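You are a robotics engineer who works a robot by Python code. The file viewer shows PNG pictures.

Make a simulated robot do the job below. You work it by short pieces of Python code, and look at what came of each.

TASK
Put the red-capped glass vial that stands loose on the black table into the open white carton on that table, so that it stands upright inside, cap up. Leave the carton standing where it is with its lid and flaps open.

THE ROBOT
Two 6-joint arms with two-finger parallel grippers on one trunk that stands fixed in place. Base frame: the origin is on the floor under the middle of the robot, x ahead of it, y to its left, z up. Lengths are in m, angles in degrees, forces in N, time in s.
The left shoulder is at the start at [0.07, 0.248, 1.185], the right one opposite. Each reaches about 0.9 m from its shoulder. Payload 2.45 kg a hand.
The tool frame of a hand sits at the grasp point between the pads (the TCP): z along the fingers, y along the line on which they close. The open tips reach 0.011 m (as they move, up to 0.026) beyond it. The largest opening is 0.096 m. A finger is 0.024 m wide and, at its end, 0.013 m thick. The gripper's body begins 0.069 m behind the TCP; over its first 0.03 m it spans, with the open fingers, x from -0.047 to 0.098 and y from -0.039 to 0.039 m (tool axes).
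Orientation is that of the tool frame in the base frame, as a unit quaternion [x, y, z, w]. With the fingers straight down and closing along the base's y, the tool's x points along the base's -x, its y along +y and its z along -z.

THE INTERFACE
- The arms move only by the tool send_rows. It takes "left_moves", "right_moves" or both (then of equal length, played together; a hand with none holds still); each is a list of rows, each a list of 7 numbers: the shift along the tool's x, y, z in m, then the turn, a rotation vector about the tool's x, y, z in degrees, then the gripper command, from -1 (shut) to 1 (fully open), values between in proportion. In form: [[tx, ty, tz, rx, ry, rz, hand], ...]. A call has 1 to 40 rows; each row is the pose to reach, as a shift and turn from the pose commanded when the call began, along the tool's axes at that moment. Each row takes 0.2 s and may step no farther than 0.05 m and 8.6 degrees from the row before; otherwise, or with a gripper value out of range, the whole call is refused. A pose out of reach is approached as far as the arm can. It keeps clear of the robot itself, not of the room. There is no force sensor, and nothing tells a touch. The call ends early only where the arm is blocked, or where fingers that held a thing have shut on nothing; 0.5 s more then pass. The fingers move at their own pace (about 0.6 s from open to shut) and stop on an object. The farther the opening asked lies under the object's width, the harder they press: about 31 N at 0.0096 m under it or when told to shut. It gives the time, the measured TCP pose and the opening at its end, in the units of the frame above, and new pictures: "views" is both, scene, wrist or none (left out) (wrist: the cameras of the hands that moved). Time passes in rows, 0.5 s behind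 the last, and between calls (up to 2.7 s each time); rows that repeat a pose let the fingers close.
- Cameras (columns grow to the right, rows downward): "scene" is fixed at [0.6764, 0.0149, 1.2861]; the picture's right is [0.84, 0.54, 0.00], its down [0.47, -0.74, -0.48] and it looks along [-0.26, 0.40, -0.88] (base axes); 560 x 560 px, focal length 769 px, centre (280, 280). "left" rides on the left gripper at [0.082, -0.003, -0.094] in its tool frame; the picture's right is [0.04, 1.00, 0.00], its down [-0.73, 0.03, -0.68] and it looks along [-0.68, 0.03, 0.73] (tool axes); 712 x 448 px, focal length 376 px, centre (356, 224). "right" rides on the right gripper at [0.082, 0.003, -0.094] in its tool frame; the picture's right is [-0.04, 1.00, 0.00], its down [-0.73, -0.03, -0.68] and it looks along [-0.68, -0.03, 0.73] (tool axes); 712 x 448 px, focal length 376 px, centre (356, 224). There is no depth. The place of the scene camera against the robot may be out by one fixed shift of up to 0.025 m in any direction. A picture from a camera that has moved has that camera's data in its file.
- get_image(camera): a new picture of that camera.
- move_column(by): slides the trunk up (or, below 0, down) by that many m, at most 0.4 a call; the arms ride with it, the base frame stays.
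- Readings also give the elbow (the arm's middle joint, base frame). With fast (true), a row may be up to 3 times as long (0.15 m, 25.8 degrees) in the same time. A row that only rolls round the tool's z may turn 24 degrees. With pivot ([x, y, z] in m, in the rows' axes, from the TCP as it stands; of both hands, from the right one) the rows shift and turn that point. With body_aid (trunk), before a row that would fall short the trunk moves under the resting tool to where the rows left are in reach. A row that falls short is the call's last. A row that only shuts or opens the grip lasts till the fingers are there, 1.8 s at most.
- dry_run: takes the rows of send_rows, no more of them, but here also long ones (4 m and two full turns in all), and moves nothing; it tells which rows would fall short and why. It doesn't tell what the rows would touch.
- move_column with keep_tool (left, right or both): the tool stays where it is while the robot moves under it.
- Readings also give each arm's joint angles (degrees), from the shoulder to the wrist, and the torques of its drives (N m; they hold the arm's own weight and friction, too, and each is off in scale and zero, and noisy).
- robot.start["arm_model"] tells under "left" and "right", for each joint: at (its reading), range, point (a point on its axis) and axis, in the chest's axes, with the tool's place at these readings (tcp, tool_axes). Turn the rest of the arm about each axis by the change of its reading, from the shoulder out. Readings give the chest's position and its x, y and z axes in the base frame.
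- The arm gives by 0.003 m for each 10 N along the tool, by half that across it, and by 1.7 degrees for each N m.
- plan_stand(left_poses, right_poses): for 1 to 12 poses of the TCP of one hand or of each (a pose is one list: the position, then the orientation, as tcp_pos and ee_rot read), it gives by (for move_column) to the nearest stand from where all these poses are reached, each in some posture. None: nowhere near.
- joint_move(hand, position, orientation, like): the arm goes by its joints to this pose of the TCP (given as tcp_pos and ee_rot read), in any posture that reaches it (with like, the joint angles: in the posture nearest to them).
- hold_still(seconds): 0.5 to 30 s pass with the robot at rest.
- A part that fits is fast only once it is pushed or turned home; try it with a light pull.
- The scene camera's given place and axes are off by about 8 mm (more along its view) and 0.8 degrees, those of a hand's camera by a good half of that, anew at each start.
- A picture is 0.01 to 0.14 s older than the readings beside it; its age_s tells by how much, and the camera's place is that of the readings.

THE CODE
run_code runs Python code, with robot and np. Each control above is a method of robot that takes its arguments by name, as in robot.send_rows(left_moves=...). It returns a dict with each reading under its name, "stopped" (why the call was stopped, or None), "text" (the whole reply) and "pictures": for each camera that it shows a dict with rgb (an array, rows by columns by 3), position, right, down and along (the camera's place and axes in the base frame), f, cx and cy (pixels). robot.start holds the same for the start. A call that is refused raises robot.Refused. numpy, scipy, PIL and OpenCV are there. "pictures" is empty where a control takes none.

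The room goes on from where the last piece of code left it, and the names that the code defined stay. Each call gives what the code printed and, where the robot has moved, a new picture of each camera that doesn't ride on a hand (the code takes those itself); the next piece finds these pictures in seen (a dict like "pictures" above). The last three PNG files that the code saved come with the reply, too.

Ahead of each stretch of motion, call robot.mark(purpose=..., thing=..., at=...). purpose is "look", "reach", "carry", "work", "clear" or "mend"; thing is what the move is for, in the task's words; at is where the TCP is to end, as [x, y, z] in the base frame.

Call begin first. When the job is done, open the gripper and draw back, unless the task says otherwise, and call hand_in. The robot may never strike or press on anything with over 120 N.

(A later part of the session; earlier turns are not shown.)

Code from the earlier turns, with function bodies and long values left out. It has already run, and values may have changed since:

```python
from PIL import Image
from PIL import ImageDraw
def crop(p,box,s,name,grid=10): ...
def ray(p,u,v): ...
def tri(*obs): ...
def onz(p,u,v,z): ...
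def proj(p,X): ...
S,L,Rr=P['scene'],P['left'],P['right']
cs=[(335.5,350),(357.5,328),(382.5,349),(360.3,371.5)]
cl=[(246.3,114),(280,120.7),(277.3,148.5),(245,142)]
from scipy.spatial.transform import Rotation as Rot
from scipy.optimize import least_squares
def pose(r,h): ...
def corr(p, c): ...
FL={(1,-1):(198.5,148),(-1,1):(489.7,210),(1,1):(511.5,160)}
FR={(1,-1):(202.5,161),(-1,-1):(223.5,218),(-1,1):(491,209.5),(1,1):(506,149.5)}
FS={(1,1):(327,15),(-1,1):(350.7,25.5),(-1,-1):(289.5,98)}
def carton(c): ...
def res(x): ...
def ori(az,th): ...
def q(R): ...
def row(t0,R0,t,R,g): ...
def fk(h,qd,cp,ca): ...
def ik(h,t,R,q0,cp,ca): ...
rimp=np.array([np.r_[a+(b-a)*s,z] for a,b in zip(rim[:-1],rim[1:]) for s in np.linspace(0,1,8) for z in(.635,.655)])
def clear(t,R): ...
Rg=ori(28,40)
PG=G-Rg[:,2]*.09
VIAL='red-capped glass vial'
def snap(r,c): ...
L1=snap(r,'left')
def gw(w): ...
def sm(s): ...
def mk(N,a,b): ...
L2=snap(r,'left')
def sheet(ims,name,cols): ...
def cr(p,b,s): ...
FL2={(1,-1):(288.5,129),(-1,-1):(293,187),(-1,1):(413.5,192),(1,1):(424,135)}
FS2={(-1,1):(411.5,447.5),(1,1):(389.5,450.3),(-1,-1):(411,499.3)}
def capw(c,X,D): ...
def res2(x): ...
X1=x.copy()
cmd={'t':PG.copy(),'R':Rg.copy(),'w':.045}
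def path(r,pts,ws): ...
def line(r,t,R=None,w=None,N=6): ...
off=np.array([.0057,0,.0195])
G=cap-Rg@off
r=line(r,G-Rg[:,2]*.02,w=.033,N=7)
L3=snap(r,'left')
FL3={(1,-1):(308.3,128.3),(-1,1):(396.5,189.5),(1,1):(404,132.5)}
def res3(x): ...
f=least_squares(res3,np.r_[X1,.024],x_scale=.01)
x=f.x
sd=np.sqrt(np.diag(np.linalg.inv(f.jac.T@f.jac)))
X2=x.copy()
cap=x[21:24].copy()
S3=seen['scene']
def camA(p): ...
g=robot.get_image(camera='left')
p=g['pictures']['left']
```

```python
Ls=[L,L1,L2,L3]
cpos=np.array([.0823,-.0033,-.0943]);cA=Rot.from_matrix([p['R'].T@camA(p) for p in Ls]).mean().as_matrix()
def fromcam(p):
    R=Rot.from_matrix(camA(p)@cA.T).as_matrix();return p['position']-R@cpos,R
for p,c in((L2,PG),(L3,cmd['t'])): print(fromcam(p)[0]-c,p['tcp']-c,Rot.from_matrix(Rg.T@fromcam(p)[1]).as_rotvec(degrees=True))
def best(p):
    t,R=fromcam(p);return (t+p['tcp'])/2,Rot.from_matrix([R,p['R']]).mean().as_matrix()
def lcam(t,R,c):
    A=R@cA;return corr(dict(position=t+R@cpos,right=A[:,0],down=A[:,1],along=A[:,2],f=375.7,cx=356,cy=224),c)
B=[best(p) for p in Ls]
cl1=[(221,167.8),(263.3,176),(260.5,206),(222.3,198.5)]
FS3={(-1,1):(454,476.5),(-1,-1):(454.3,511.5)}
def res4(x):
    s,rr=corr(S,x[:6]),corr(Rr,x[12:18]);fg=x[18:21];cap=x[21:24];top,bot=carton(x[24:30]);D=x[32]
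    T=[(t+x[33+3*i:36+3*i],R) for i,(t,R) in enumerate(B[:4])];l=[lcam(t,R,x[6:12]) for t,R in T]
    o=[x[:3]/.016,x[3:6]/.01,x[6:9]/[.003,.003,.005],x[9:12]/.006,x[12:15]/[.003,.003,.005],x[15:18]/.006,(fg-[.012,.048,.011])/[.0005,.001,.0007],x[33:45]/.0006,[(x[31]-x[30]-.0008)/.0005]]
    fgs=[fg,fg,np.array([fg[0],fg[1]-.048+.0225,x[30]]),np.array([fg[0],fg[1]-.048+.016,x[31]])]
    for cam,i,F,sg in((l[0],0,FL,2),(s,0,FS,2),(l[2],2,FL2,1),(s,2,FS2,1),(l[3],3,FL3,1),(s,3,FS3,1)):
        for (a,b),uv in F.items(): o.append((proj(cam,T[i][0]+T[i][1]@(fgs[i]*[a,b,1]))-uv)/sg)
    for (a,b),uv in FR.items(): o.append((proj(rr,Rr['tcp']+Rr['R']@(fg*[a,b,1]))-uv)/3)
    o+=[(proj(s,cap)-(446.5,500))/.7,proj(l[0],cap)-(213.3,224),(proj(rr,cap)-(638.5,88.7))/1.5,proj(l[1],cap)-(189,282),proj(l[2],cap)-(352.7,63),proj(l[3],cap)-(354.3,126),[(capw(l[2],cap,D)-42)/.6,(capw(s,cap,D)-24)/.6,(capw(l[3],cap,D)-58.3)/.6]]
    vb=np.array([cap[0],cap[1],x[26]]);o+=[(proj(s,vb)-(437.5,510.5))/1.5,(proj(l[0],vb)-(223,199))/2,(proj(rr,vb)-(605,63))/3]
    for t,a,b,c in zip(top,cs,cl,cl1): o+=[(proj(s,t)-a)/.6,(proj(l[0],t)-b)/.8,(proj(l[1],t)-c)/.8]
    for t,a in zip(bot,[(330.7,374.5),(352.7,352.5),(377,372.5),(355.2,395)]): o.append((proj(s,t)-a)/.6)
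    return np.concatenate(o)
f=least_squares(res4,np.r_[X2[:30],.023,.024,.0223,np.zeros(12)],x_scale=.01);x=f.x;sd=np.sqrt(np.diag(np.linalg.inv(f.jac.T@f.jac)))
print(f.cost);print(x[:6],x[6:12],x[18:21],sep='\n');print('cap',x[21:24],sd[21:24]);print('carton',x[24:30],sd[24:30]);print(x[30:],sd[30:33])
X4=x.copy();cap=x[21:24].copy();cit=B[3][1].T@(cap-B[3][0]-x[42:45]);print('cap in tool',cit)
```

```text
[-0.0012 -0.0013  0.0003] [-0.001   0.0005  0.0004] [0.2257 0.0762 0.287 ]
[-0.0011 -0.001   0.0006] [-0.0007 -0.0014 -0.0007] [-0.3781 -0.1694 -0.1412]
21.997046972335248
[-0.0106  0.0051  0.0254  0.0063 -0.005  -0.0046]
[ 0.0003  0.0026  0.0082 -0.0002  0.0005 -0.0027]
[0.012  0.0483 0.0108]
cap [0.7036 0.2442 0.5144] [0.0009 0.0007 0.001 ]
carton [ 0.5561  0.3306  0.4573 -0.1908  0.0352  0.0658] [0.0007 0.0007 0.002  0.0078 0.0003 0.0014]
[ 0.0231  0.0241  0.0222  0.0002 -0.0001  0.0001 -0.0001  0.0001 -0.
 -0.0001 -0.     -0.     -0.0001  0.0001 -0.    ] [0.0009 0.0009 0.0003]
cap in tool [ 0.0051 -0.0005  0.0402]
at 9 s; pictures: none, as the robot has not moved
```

```python
off=np.array([.0055,0,.019]);G=cmd['t']+Rg@(cit-off)
robot.mark(purpose='reach',thing=VIAL,at=[float(v) for v in G])
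r=line(r,G,N=4)
L4=snap(r,'left');crop(L4,(270,0,440,200),6,'b.png')
lt=lcam(np.zeros(3),np.eye(3),X4[6:12]);print(proj(lt,off),capw(lt,off,X4[32]))
```

```text
stopped None tcp [0.6962 0.2404 0.5307] err [-0.0014 -0.001  -0.0018] [-0.3435 -0.2272  0.023 ] w 0.0321 [76.3, -7.1, 0.0, 52.9, 64.9, 26.1, -35.4]
[355.6502 155.5155] 65.55540600586004
at 10 s; pictures: scene, b.png
```

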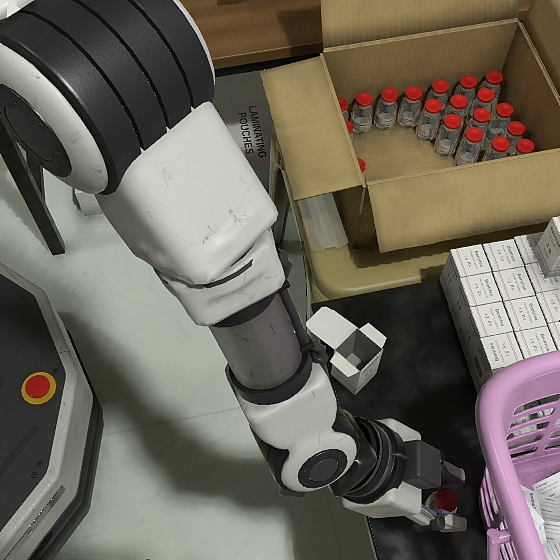

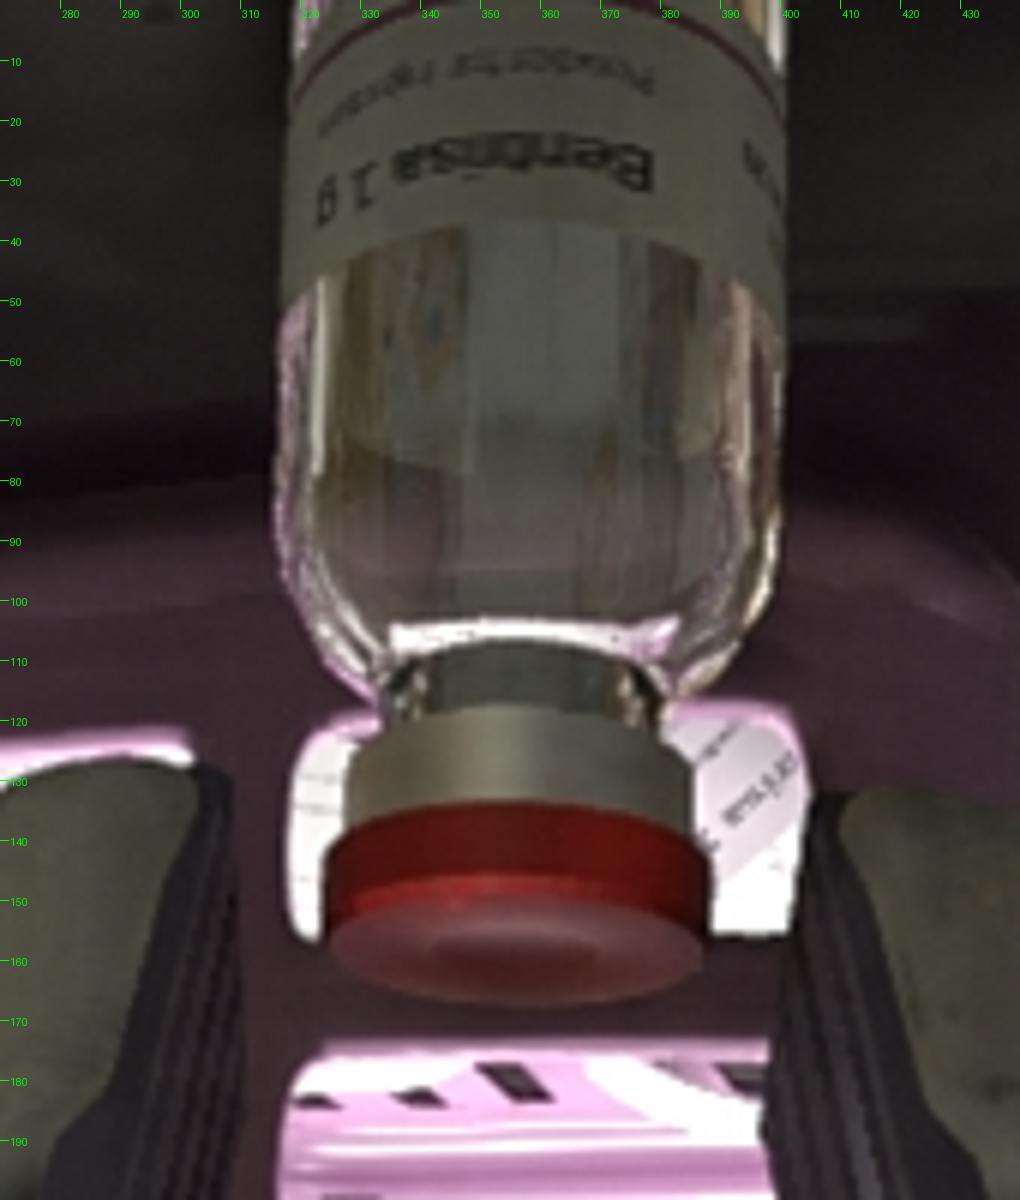

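```python
r=path(r,[(cmd['t'],cmd['R'])],[.0125])
L5=snap(r,'left');crop(L5,(270,0,440,200),6,'b.png')
```

```text
stopped None tcp [0.696  0.2414 0.5335] err [-0.0016  0.      0.001 ] [ 0.407  -0.0614  0.1344] w 0.0221 [76.6, -6.8, 0.0, 53.6, 62.6, 25.5, -33.4]
at 12 s; pictures: scene, b.png
```

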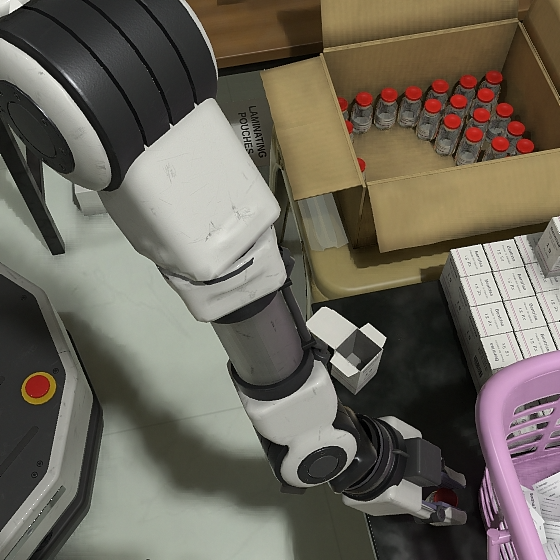

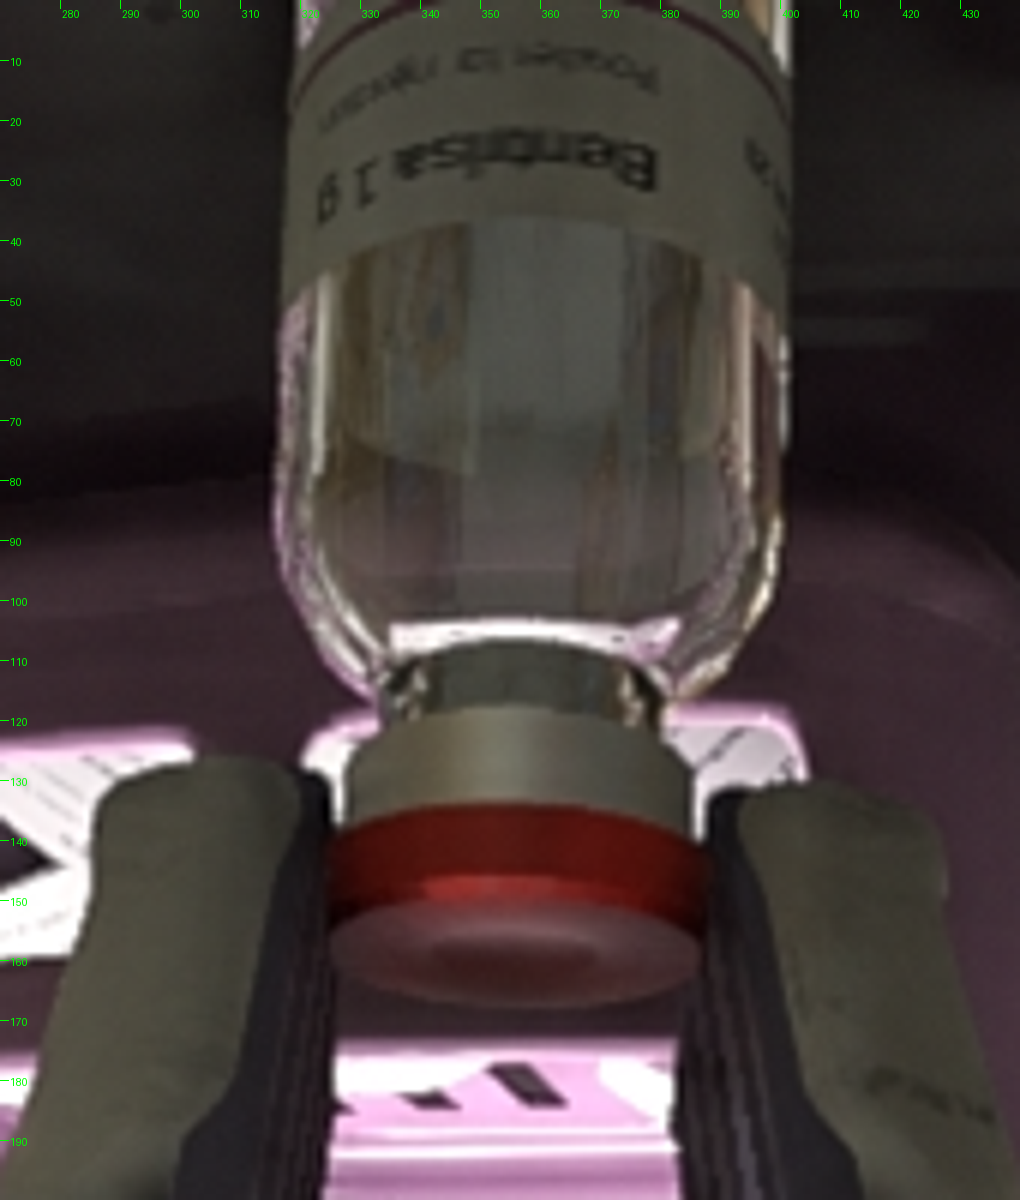

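```python
c0=X4[24:30];ct=np.array([c0[0],c0[1],c0[2]+c0[5]]);VH=cap[2]-c0[2]
offc=Rg.T@(cap-G);print('offset from commanded',offc,VH)
Rc=ori(34,40);H=ct+[0,0,VH+.014]-Rc@offc
P0,P1,P2,P3=G,G+[-.045,-.035,.10],H+[.045,-.055,.025],H
pts=[]
for i in range(1,15):
    s=sm(i/14);t=(1-s)**3*P0+3*s*(1-s)**2*P1+3*s*s*(1-s)*P2+s**3*P3;R=ori(28+6*s,40);pts.append((t,R))
    b=t+R@offc-[0,0,VH];print(t,'rim',clear(t,R).round(3),np.linalg.norm(rimp-(t+R@offc),axis=1).min().round(3),'carton',np.linalg.norm((b-ct)[:2]).round(3),(b-ct)[2].round(3))
    assert clear(t,R)>.018 and (np.linalg.norm((b-ct)[:2])>.07 or (b-ct)[2]>.012)
d=robot.dry_run(left_moves=[row(cmd['t'],cmd['R'],t,R,gw(cmd['w'])) for t,R in pts])['text'];print(d)
if 'every row' in d:
    robot.mark(purpose='carry',thing=VIAL,at=[float(v) for v in ct+[0,0,.01]-Rc@offc])
    r=path(r,pts,[cmd['w']]*len(pts))
    L6=snap(r,'left');Image.fromarray(L6['rgb']).resize((1424,896),Image.BICUBIC).save('a.png');crop(L6,(270,0,440,200),6,'b.png')
    S6=snap(r,'scene');crop(S6,(295,270,405,405),8,'c.png')
    print(proj(corr(S,X4[:6]),ct+[0,0,VH+.014]))
```

```text
offset from commanded [ 0.0065 -0.0003  0.0182] 0.05713429442996282
[0.6959 0.2401 0.5362] rim 0.021 0.117 carton 0.17 -0.062
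[0.6908 0.2369 0.5467] rim 0.021 0.107 carton 0.167 -0.052
[0.6824 0.2333 0.5619] rim 0.032 0.093 carton 0.163 -0.036
[0.671  0.2315 0.5793] rim 0.042 0.08 carton 0.154 -0.019
[0.657  0.2333 0.596 ] rim 0.058 0.069 carton 0.142 -0.002
[0.641  0.2396 0.6098] rim 0.074 0.066 carton 0.126 0.011
[0.624  0.2505 0.6193] rim 0.087 0.067 carton 0.107 0.021
[0.607  0.2646 0.6241] rim 0.095 0.075 carton 0.085 0.026
[0.591  0.2803 0.6249] rim 0.1 0.087 carton 0.062 0.027
[0.5769 0.2956 0.6228] rim 0.103 0.1 carton 0.041 0.025
[0.5655 0.3088 0.6194] rim 0.108 0.113 carton 0.024 0.021
[0.5571 0.3188 0.6158] rim 0.112 0.123 carton 0.011 0.017
[0.5521 0.325  0.6133] rim 0.115 0.13 carton 0.003 0.015
[0.5504 0.3271 0.6123] rim 0.116 0.132 carton 0.0 0.014
every row is in reach
stopped None tcp [0.5475 0.3261 0.6137] err [-0.0029 -0.001   0.0014] [-0.1052  0.0845  0.1377] w 0.0221 [94.9, 0.4, 0.0, 102.9, 29.3, 47.1, 5.9]
[365.5321 319.8365]
at 16 s; pictures: scene, a.png, b.png, c.png
```

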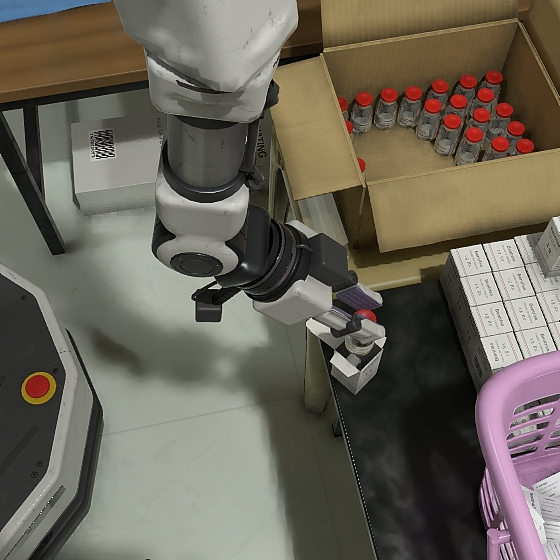

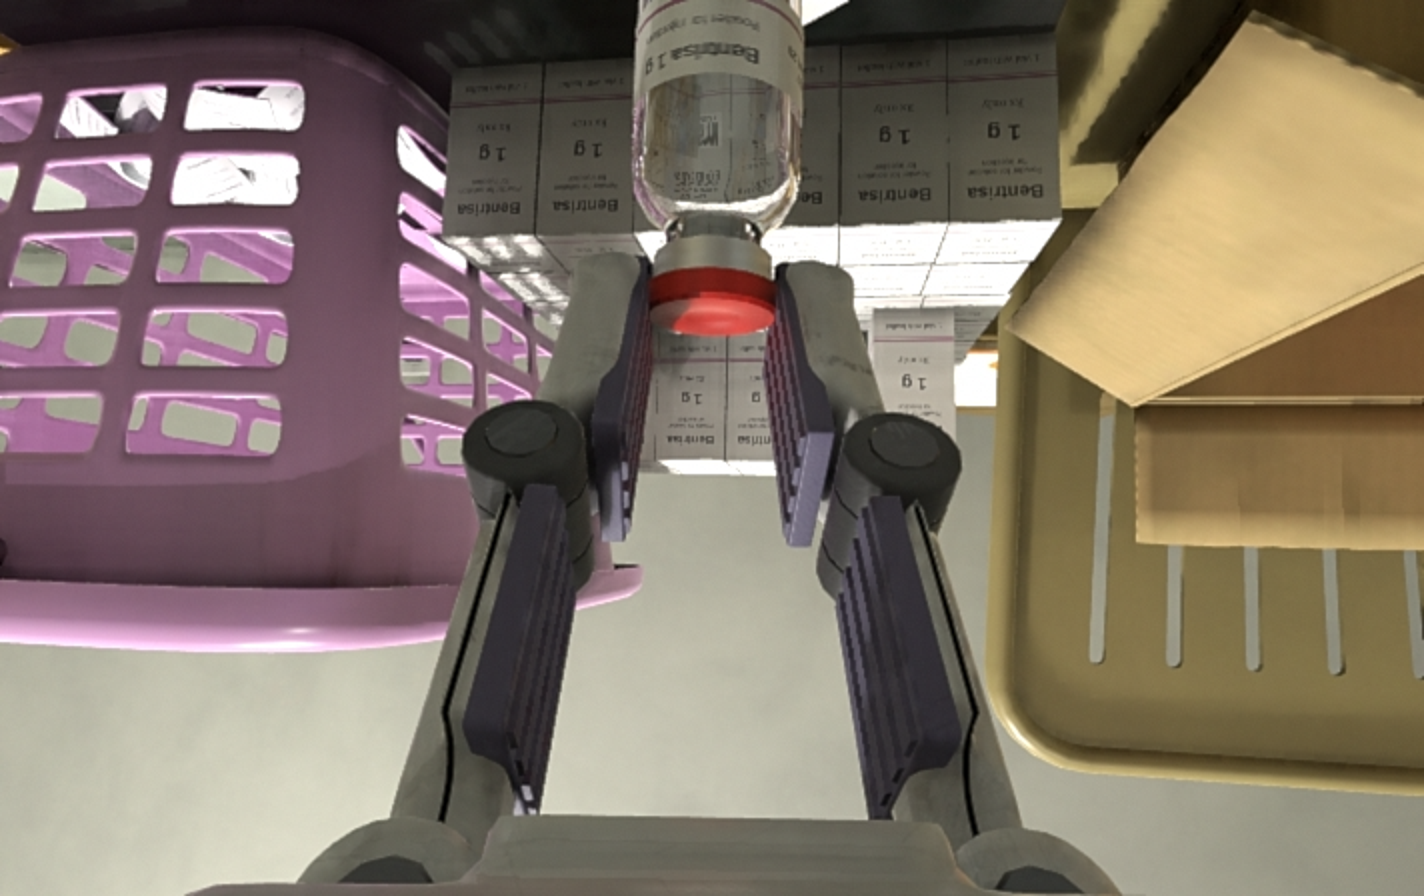

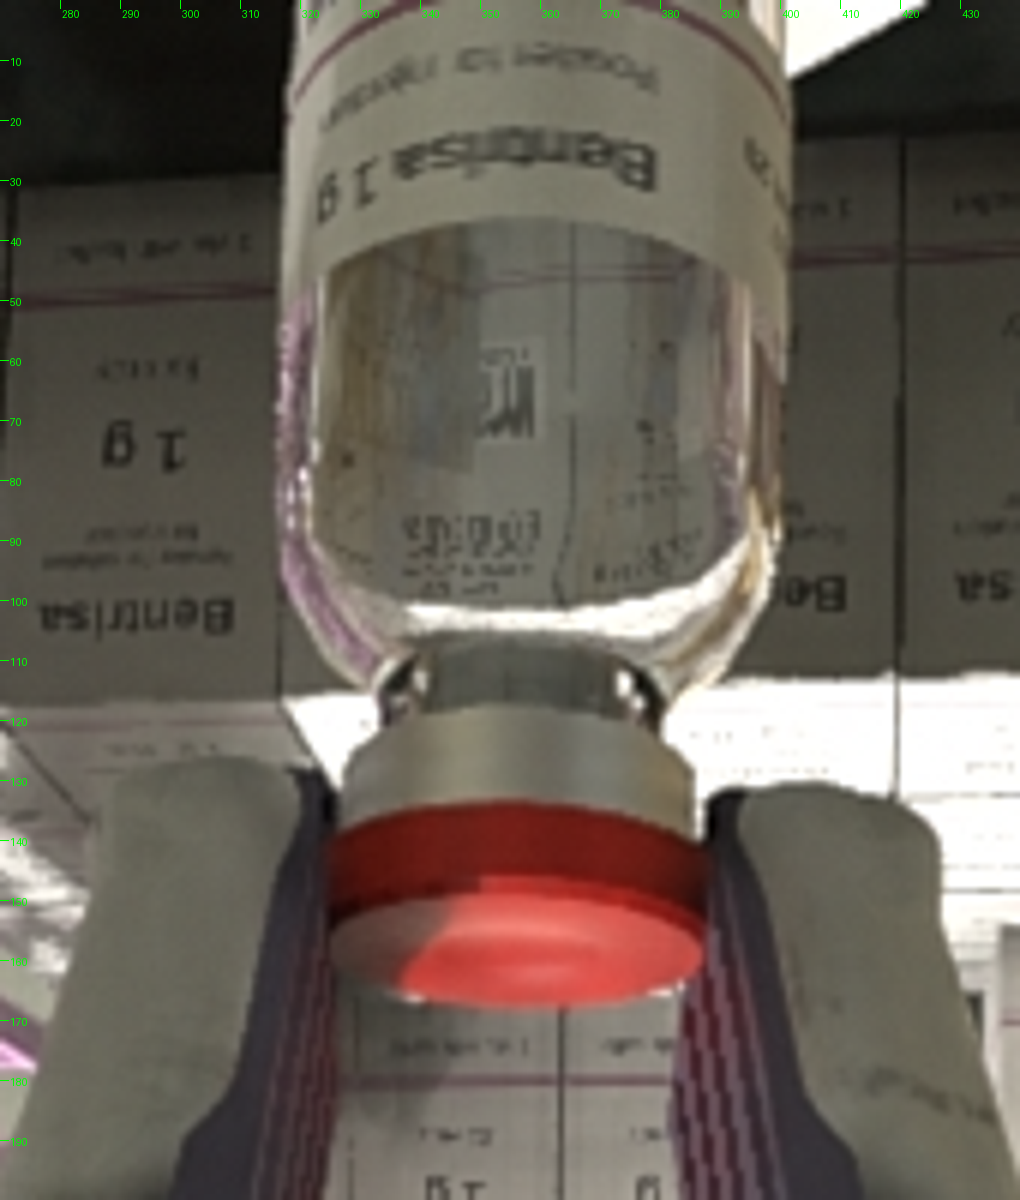

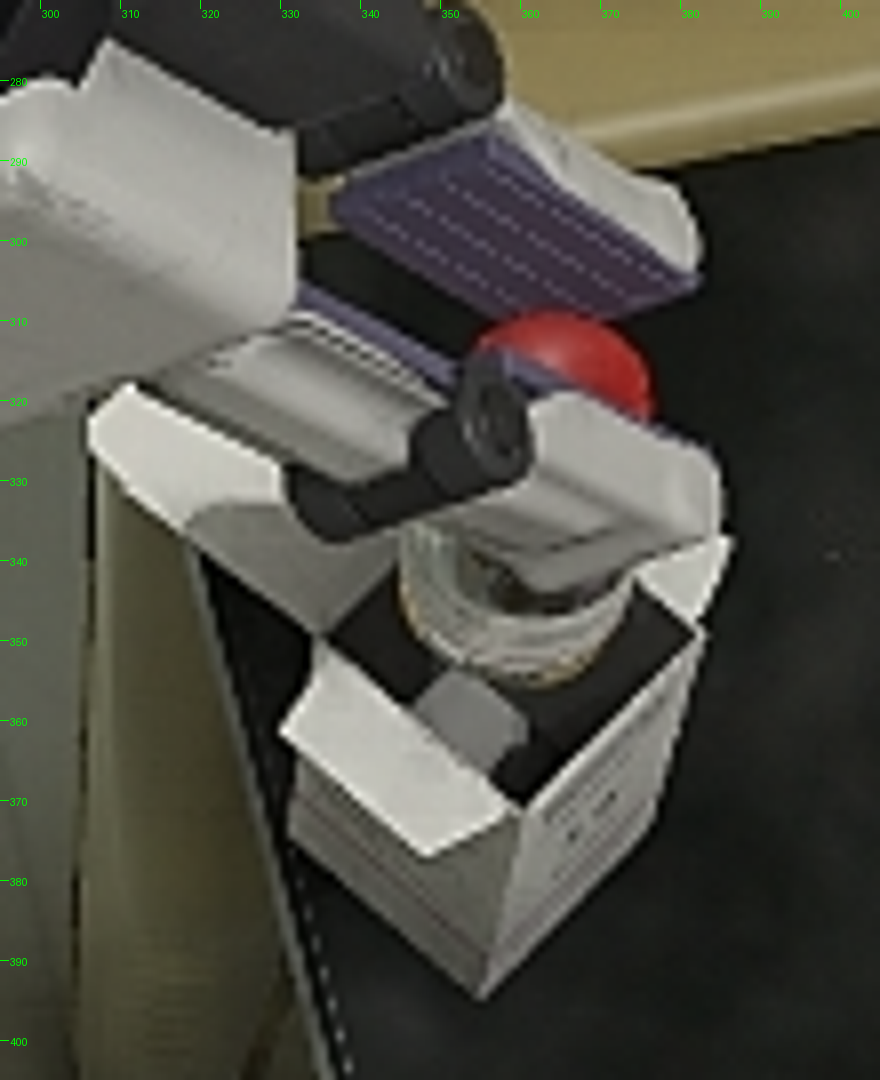

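```python
s_=corr(S,X4[:6])
def circ(c,rad): return [c+rad*np.array([np.cos(a),np.sin(a),0]) for a in np.linspace(0,2*np.pi,60)]
def avg(c,n=5):
    ps=[robot.get_image(camera=c)['pictures'][c] for _ in range(n)];p=dict(ps[0]);p['rgb']=np.mean([k['rgb'] for k in ps],0).astype(np.uint8);return p
def over(p,cam,box,s,curves,name):
    im=crop(p,box,s,name);d=ImageDraw.Draw(im)
    for cv in curves: d.line([tuple((proj(cam,X)-box[:2])*s) for X in cv],fill=(0,255,255),width=1)
    im.save(name)
top,bot=carton(c0)
over(avg('scene'),s_,(325,295,395,385),13,[circ(ct+[0,0,VH+.013],.0111),circ(ct+[0,0,.015],.0146),top+[top[0]]],'a.png')
l0=lcam(*B[0],X4[6:12]);l1=lcam(*B[1],X4[6:12])
fb=tri((s_,368.5,322.5),(l0,292.3,126.3),(l1,278.3,181))[0];ff=tri((s_,386.8,337.7),(l0,290,146.7),(l1,276,204.3))[0]
print(fb-ct,ff-ct)
print('cam-derived',fromcam(L6)[0]-cmd['t'],Rot.from_matrix(Rc.T@fromcam(L6)[1]).as_rotvec(degrees=True))
for p in(L4,L5):print('at grasp',fromcam(p)[0]-G,Rot.from_matrix(Rg.T@fromcam(p)[1]).as_rotvec(degrees=True))
l6=lcam(cmd['t']+[-.001,-.001,0],Rc,X4[6:12]);print([proj(l6,ff+(fb-ff)*s) for s in(0,.3,.6)])
```

```text
[-0.0075  0.0329 -0.0012] [ 0.0178  0.0282 -0.0006]
cam-derived [-0.0028 -0.0023 -0.0013] [-0.053  -0.0833  0.037 ]
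at grasp [-0.0012 -0.0017 -0.0003] [-0.3854 -0.2214 -0.009 ]
at grasp [-0.0022 -0.001  -0.0002] [ 0.3141 -0.1163 -0.0773]
[array([388.2487,  21.2407]), array([402.2725,  13.0031]), array([417.2463,   4.2074])]
at 16 s; pictures: a.png
```

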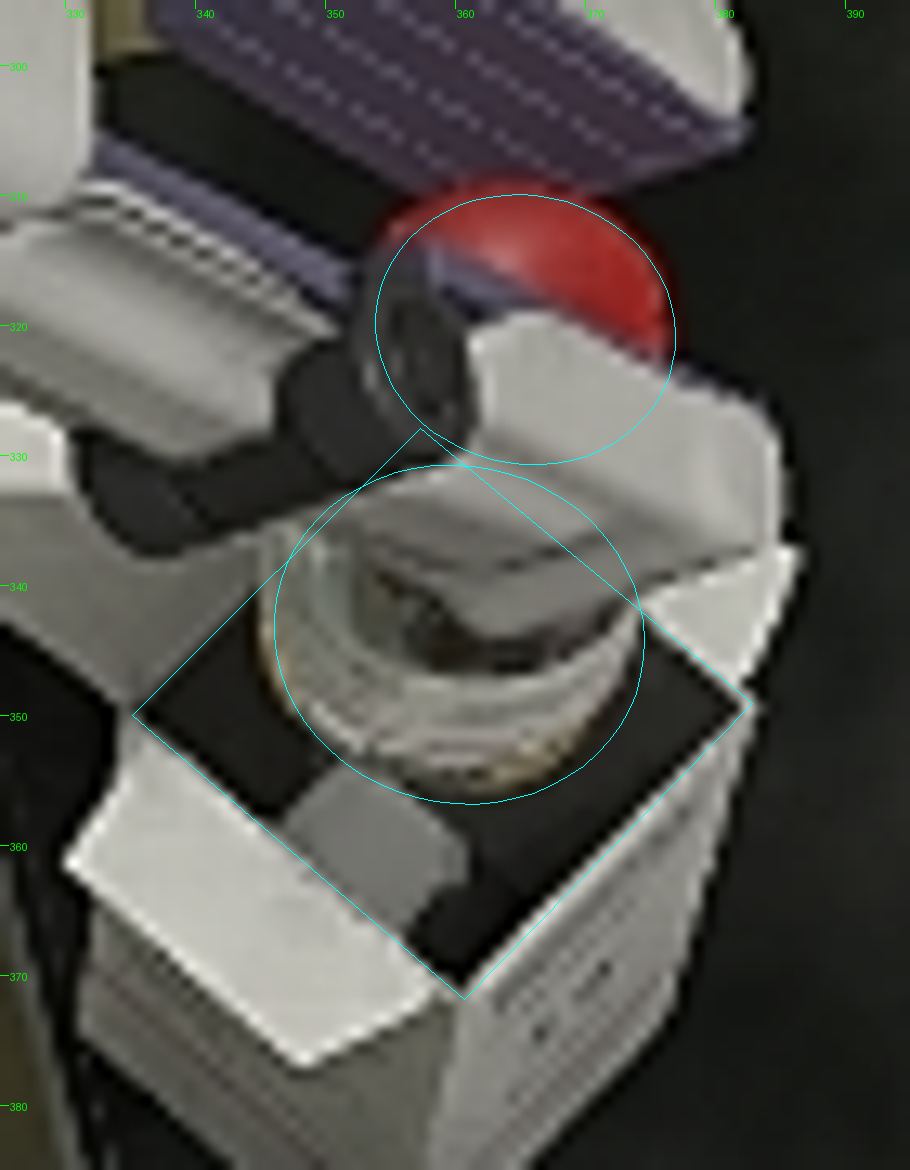

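```python
r=line(r,cmd['t']+[.0012,.0004,-.014],N=4)
L7=snap(r,'left');crop(L7,(250,0,470,180),6,'b.png')
over(avg('scene'),s_,(325,295,395,385),13,[circ(ct+[0,0,VH-.001],.0111),circ(ct+[0,0,.001],.0146),top+[top[0]]],'a.png')
l7=lcam(cmd['t']+[-.002,-.0012,0],Rc,X4[6:12]);over(L7,l7,(250,0,470,180),6,[top+[top[0]],[ff,fb]],'b.png')
print('cam-derived',fromcam(L7)[0]-cmd['t'])
```

```text
stopped None tcp [0.548  0.3261 0.598 ] err [-0.0036 -0.0014 -0.0003] [-0.1052  0.0845  0.1377] w 0.0221 [92.8, 0.5, 0.0, 100.5, 29.4, 46.9, 5.8]
cam-derived [-0.0025 -0.0006 -0.0003]
at 17 s; pictures: scene, a.png, b.png
```

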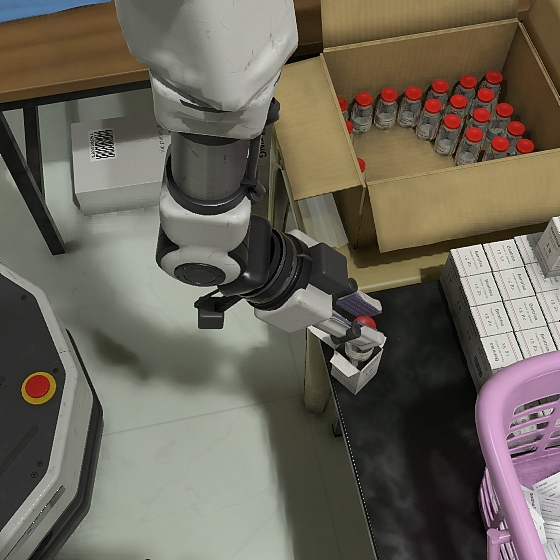

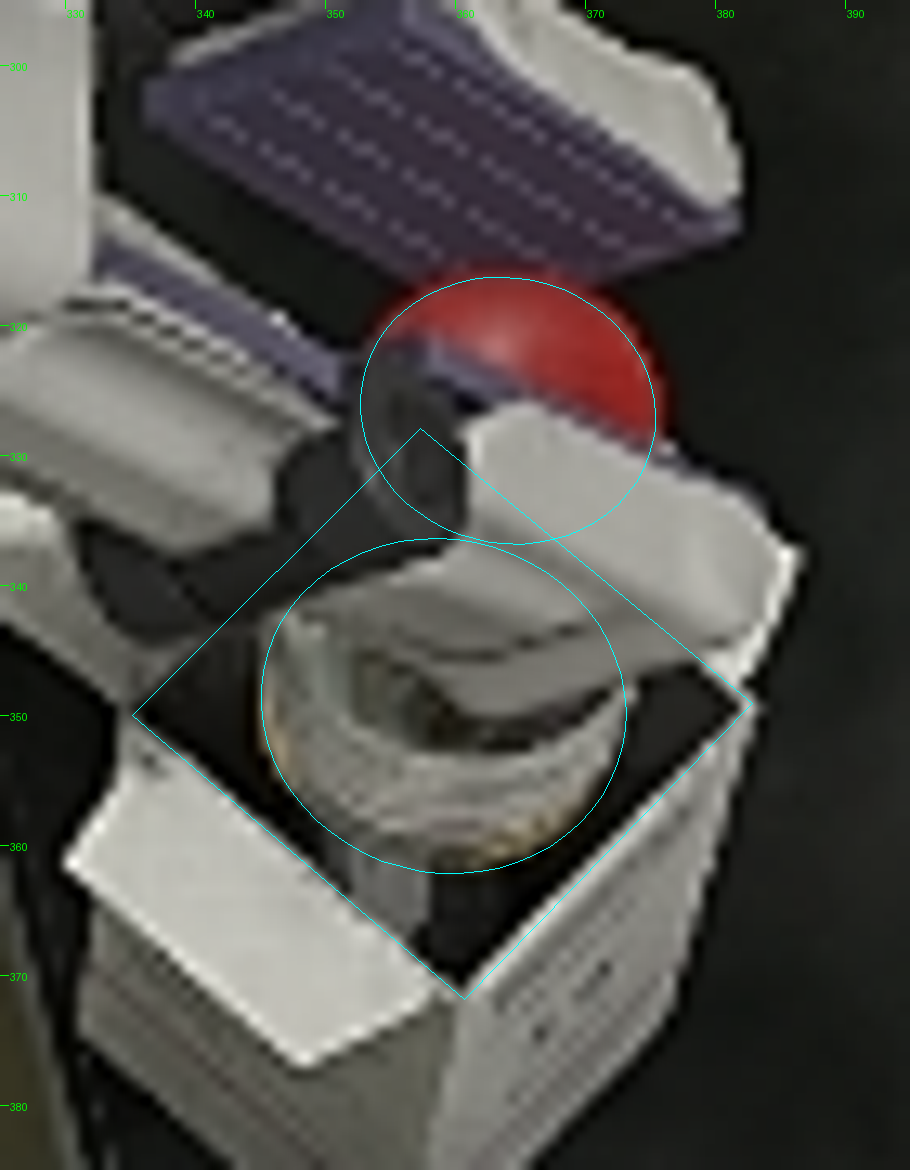

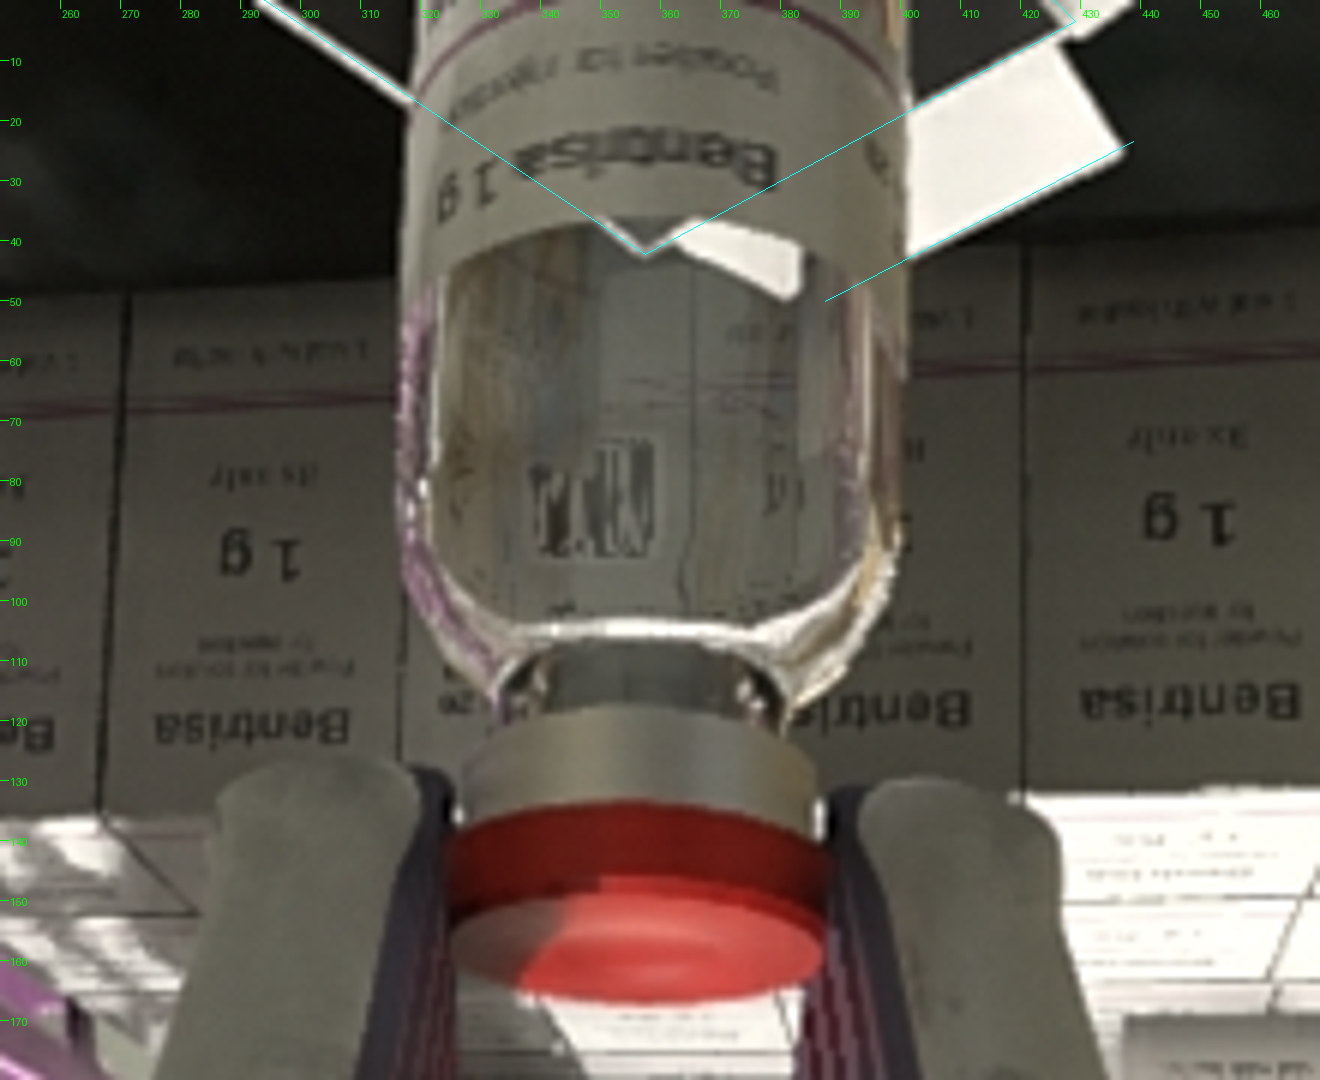

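```python
tgt=cmd['t']+[-.0002,0,-.0465]
print('lowest finger corner over rim',(tgt+Rc@[.012,0,.0245]-ct)[2])
r=line(r,tgt,N=9)
L8=snap(r,'left');crop(L8,(240,20,480,200),6,'b.png')
over(avg('scene'),s_,(300,300,400,405),9,[top+[top[0]],[bot[0],bot[3],bot[2]]],'a.png')
```

```text
lowest finger corner over rim 0.0022371738807567265
stopped None tcp [0.5503 0.3255 0.5519] err [-0.0011 -0.002   0.0001] [-0.1767 -0.05    0.1636] w 0.0221 [85.8, 0.4, 0.0, 92.6, 29.9, 46.1, 5.2]
at 19 s; pictures: scene, b.png, a.png
```

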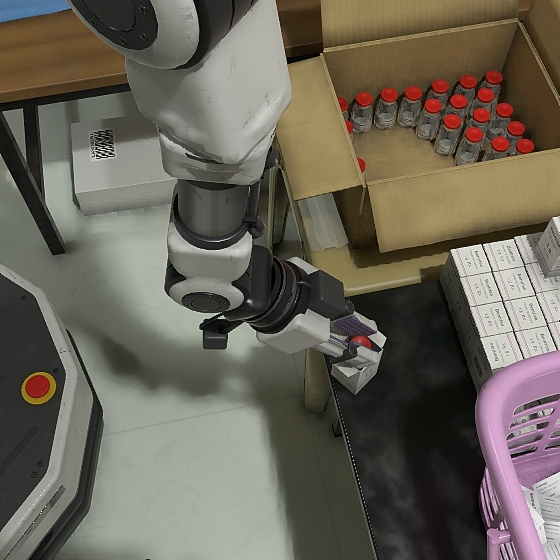

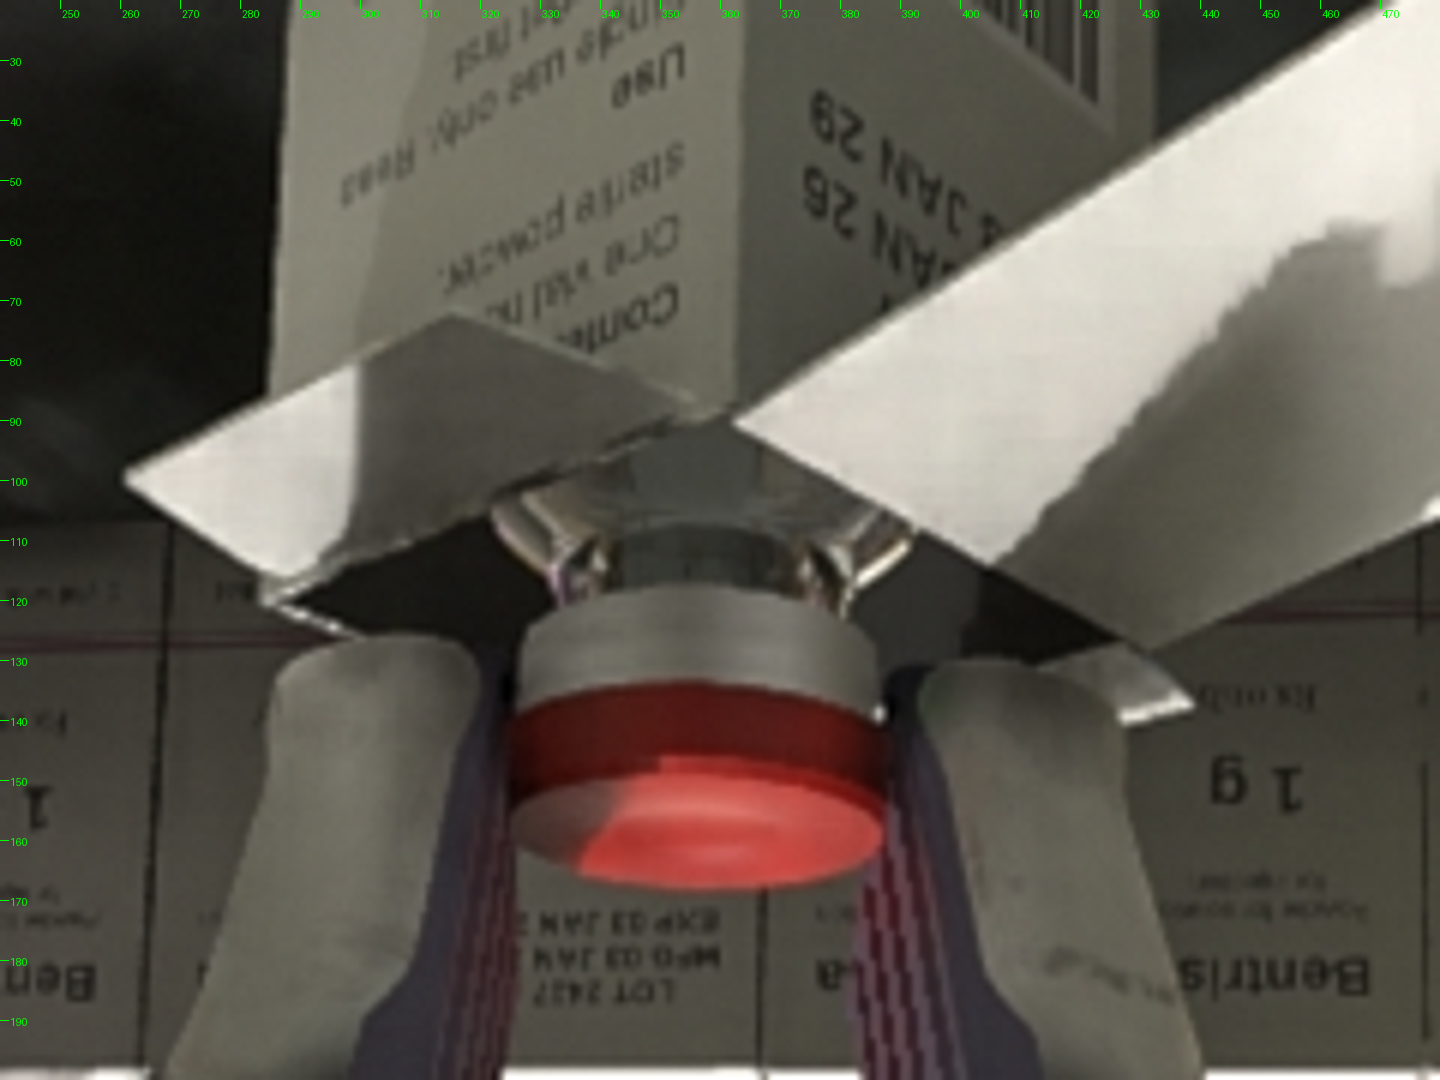

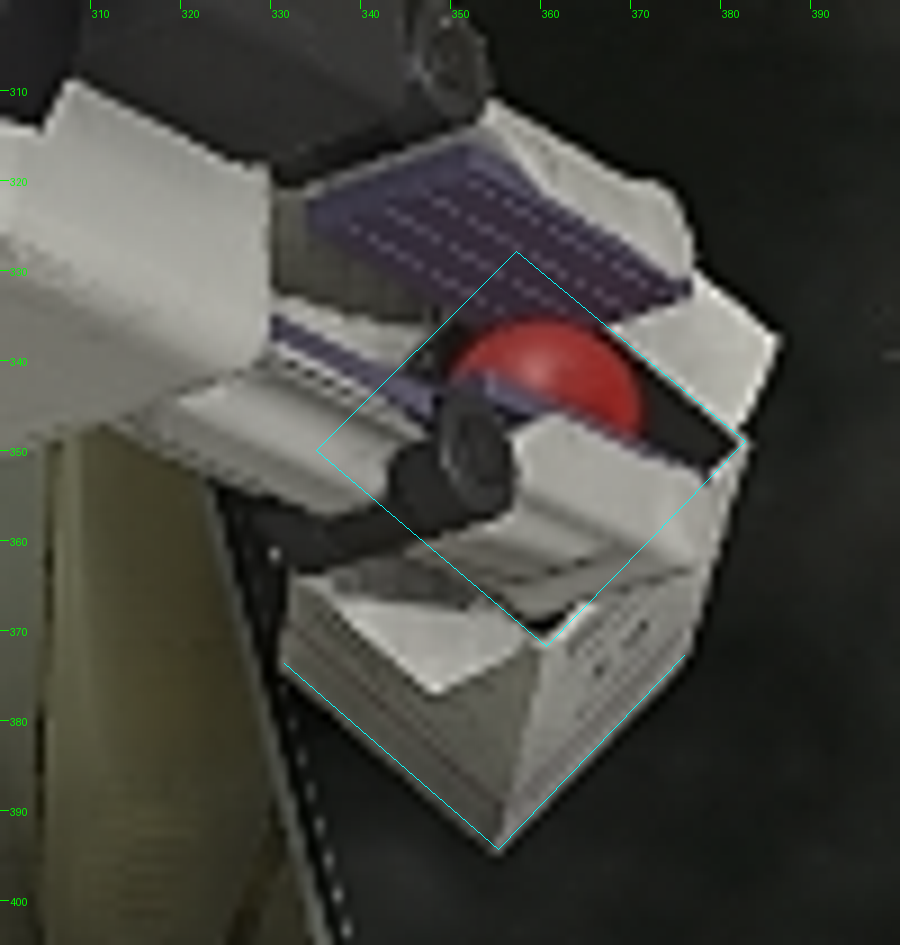

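```python
t=cmd['t'].copy()
robot.mark(purpose='clear',thing=VIAL,at=[float(v) for v in t+[0,0,-.0015]])
r=path(r,[(t+[0,0,z],Rc) for z in(-.0006,-.0011,-.0014,-.0015)],[.016,.0195,.0228,.027])
L9=snap(r,'left');crop(L9,(240,20,480,200),6,'b.png')
over(avg('scene'),s_,(300,300,400,405),9,[top+[top[0]],[bot[0],bot[3],bot[2]]],'a.png')
```

```text
stopped None tcp [0.5493 0.3268 0.551 ] err [-0.0021 -0.0007  0.0007] [0.0292 0.013  0.0887] w 0.0274 [85.6, 0.5, 0.0, 92.4, 29.6, 45.9, 5.3]
at 20 s; pictures: scene, b.png, a.png
```

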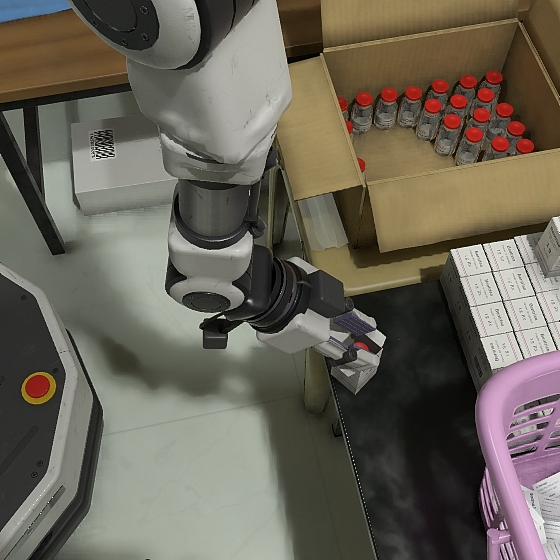

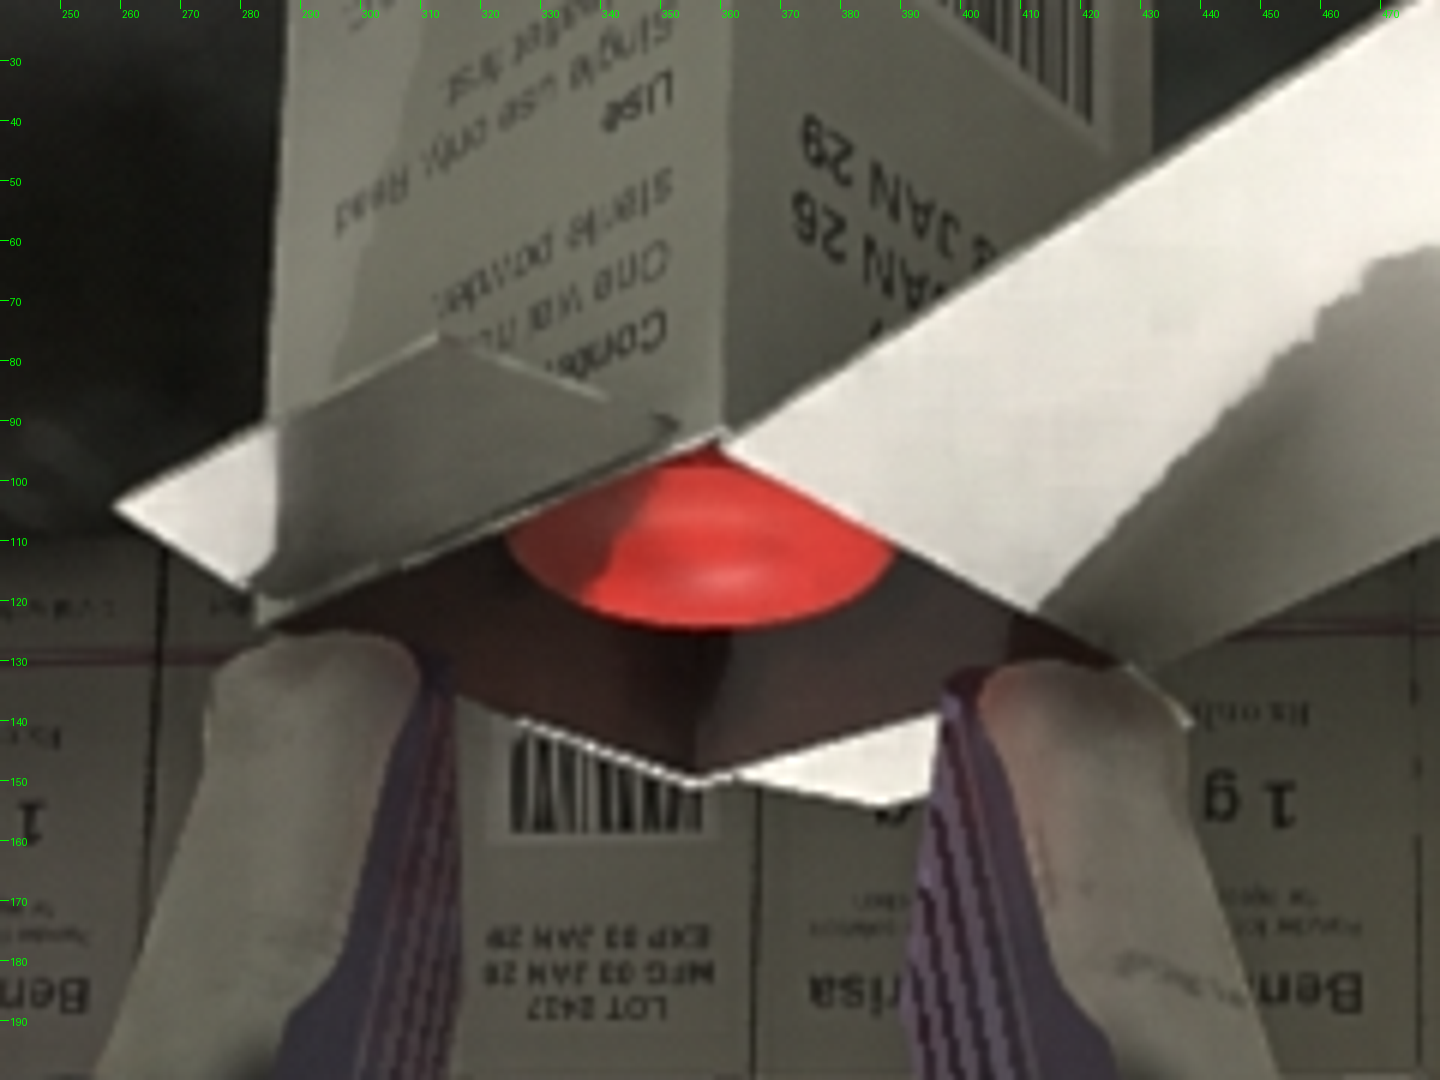

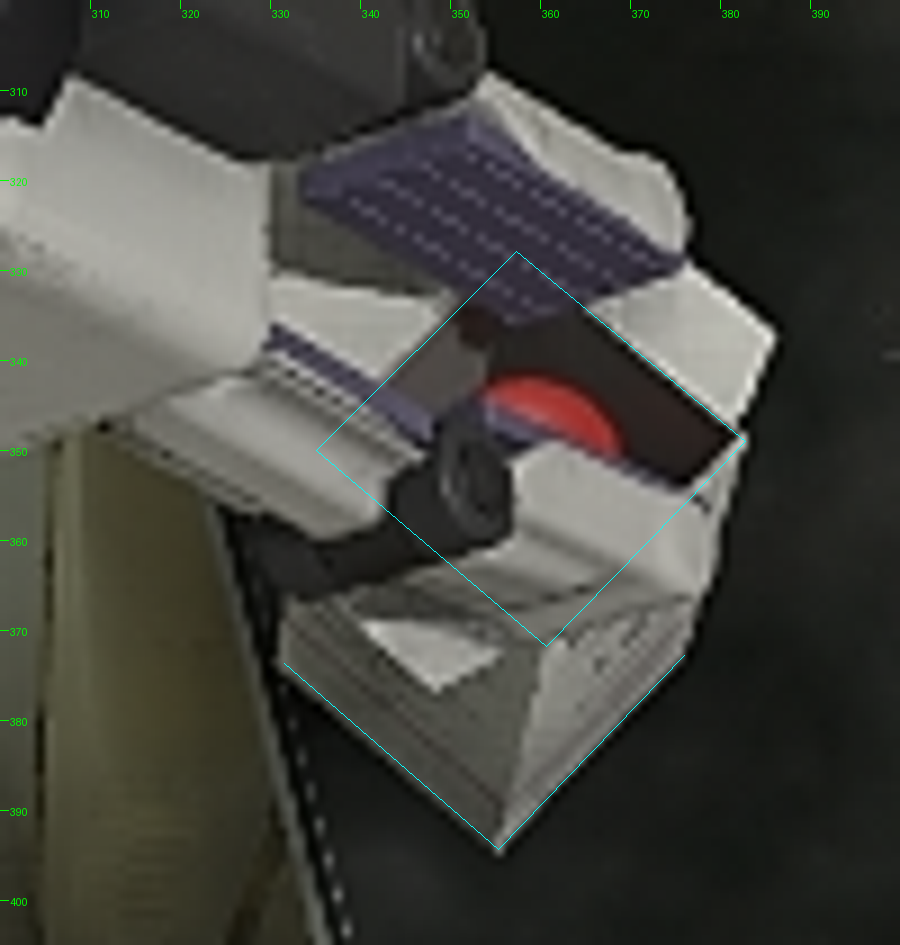

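```python
t=cmd['t'].copy();E=t+[-.055,-.035,.125];M=t+[0,0,.05];w0=cmd['w']
ss=[sm(i/8) for i in range(1,9)]
pts=[((1-s)**2*t+2*s*(1-s)*M+s*s*E,Rc) for s in ss];ws=[min(.096,w0+(.096-w0)*max(0,(s-.15)/.85)) for s in ss]
d=robot.dry_run(left_moves=[row(cmd['t'],cmd['R'],*p,gw(w)) for p,w in zip(pts,ws)])['text'];print(d)
if 'every row' in d:
    robot.mark(purpose='clear',thing=VIAL,at=[float(v) for v in E])
    r=path(r,pts,ws)
    L10=snap(r,'left');crop(L10,(240,0,480,130),5,'b.png')
    over(avg('scene'),s_,(295,295,400,405),9,[top+[top[0]],[bot[0],bot[3],bot[2]],circ(np.array([ct[0],ct[1],cap[2]]),.0111)],'a.png')
```

```text
every row is in reach
stopped None tcp [0.4937 0.2897 0.6761] err [-0.0027 -0.0028  0.0008] [ 0.1838 -0.199  -0.0032] w 0.0957 [103.7, -7.5, 0.0, 120.7, 29.9, 53.3, 15.8]
at 22 s; pictures: scene, b.png, a.png
```

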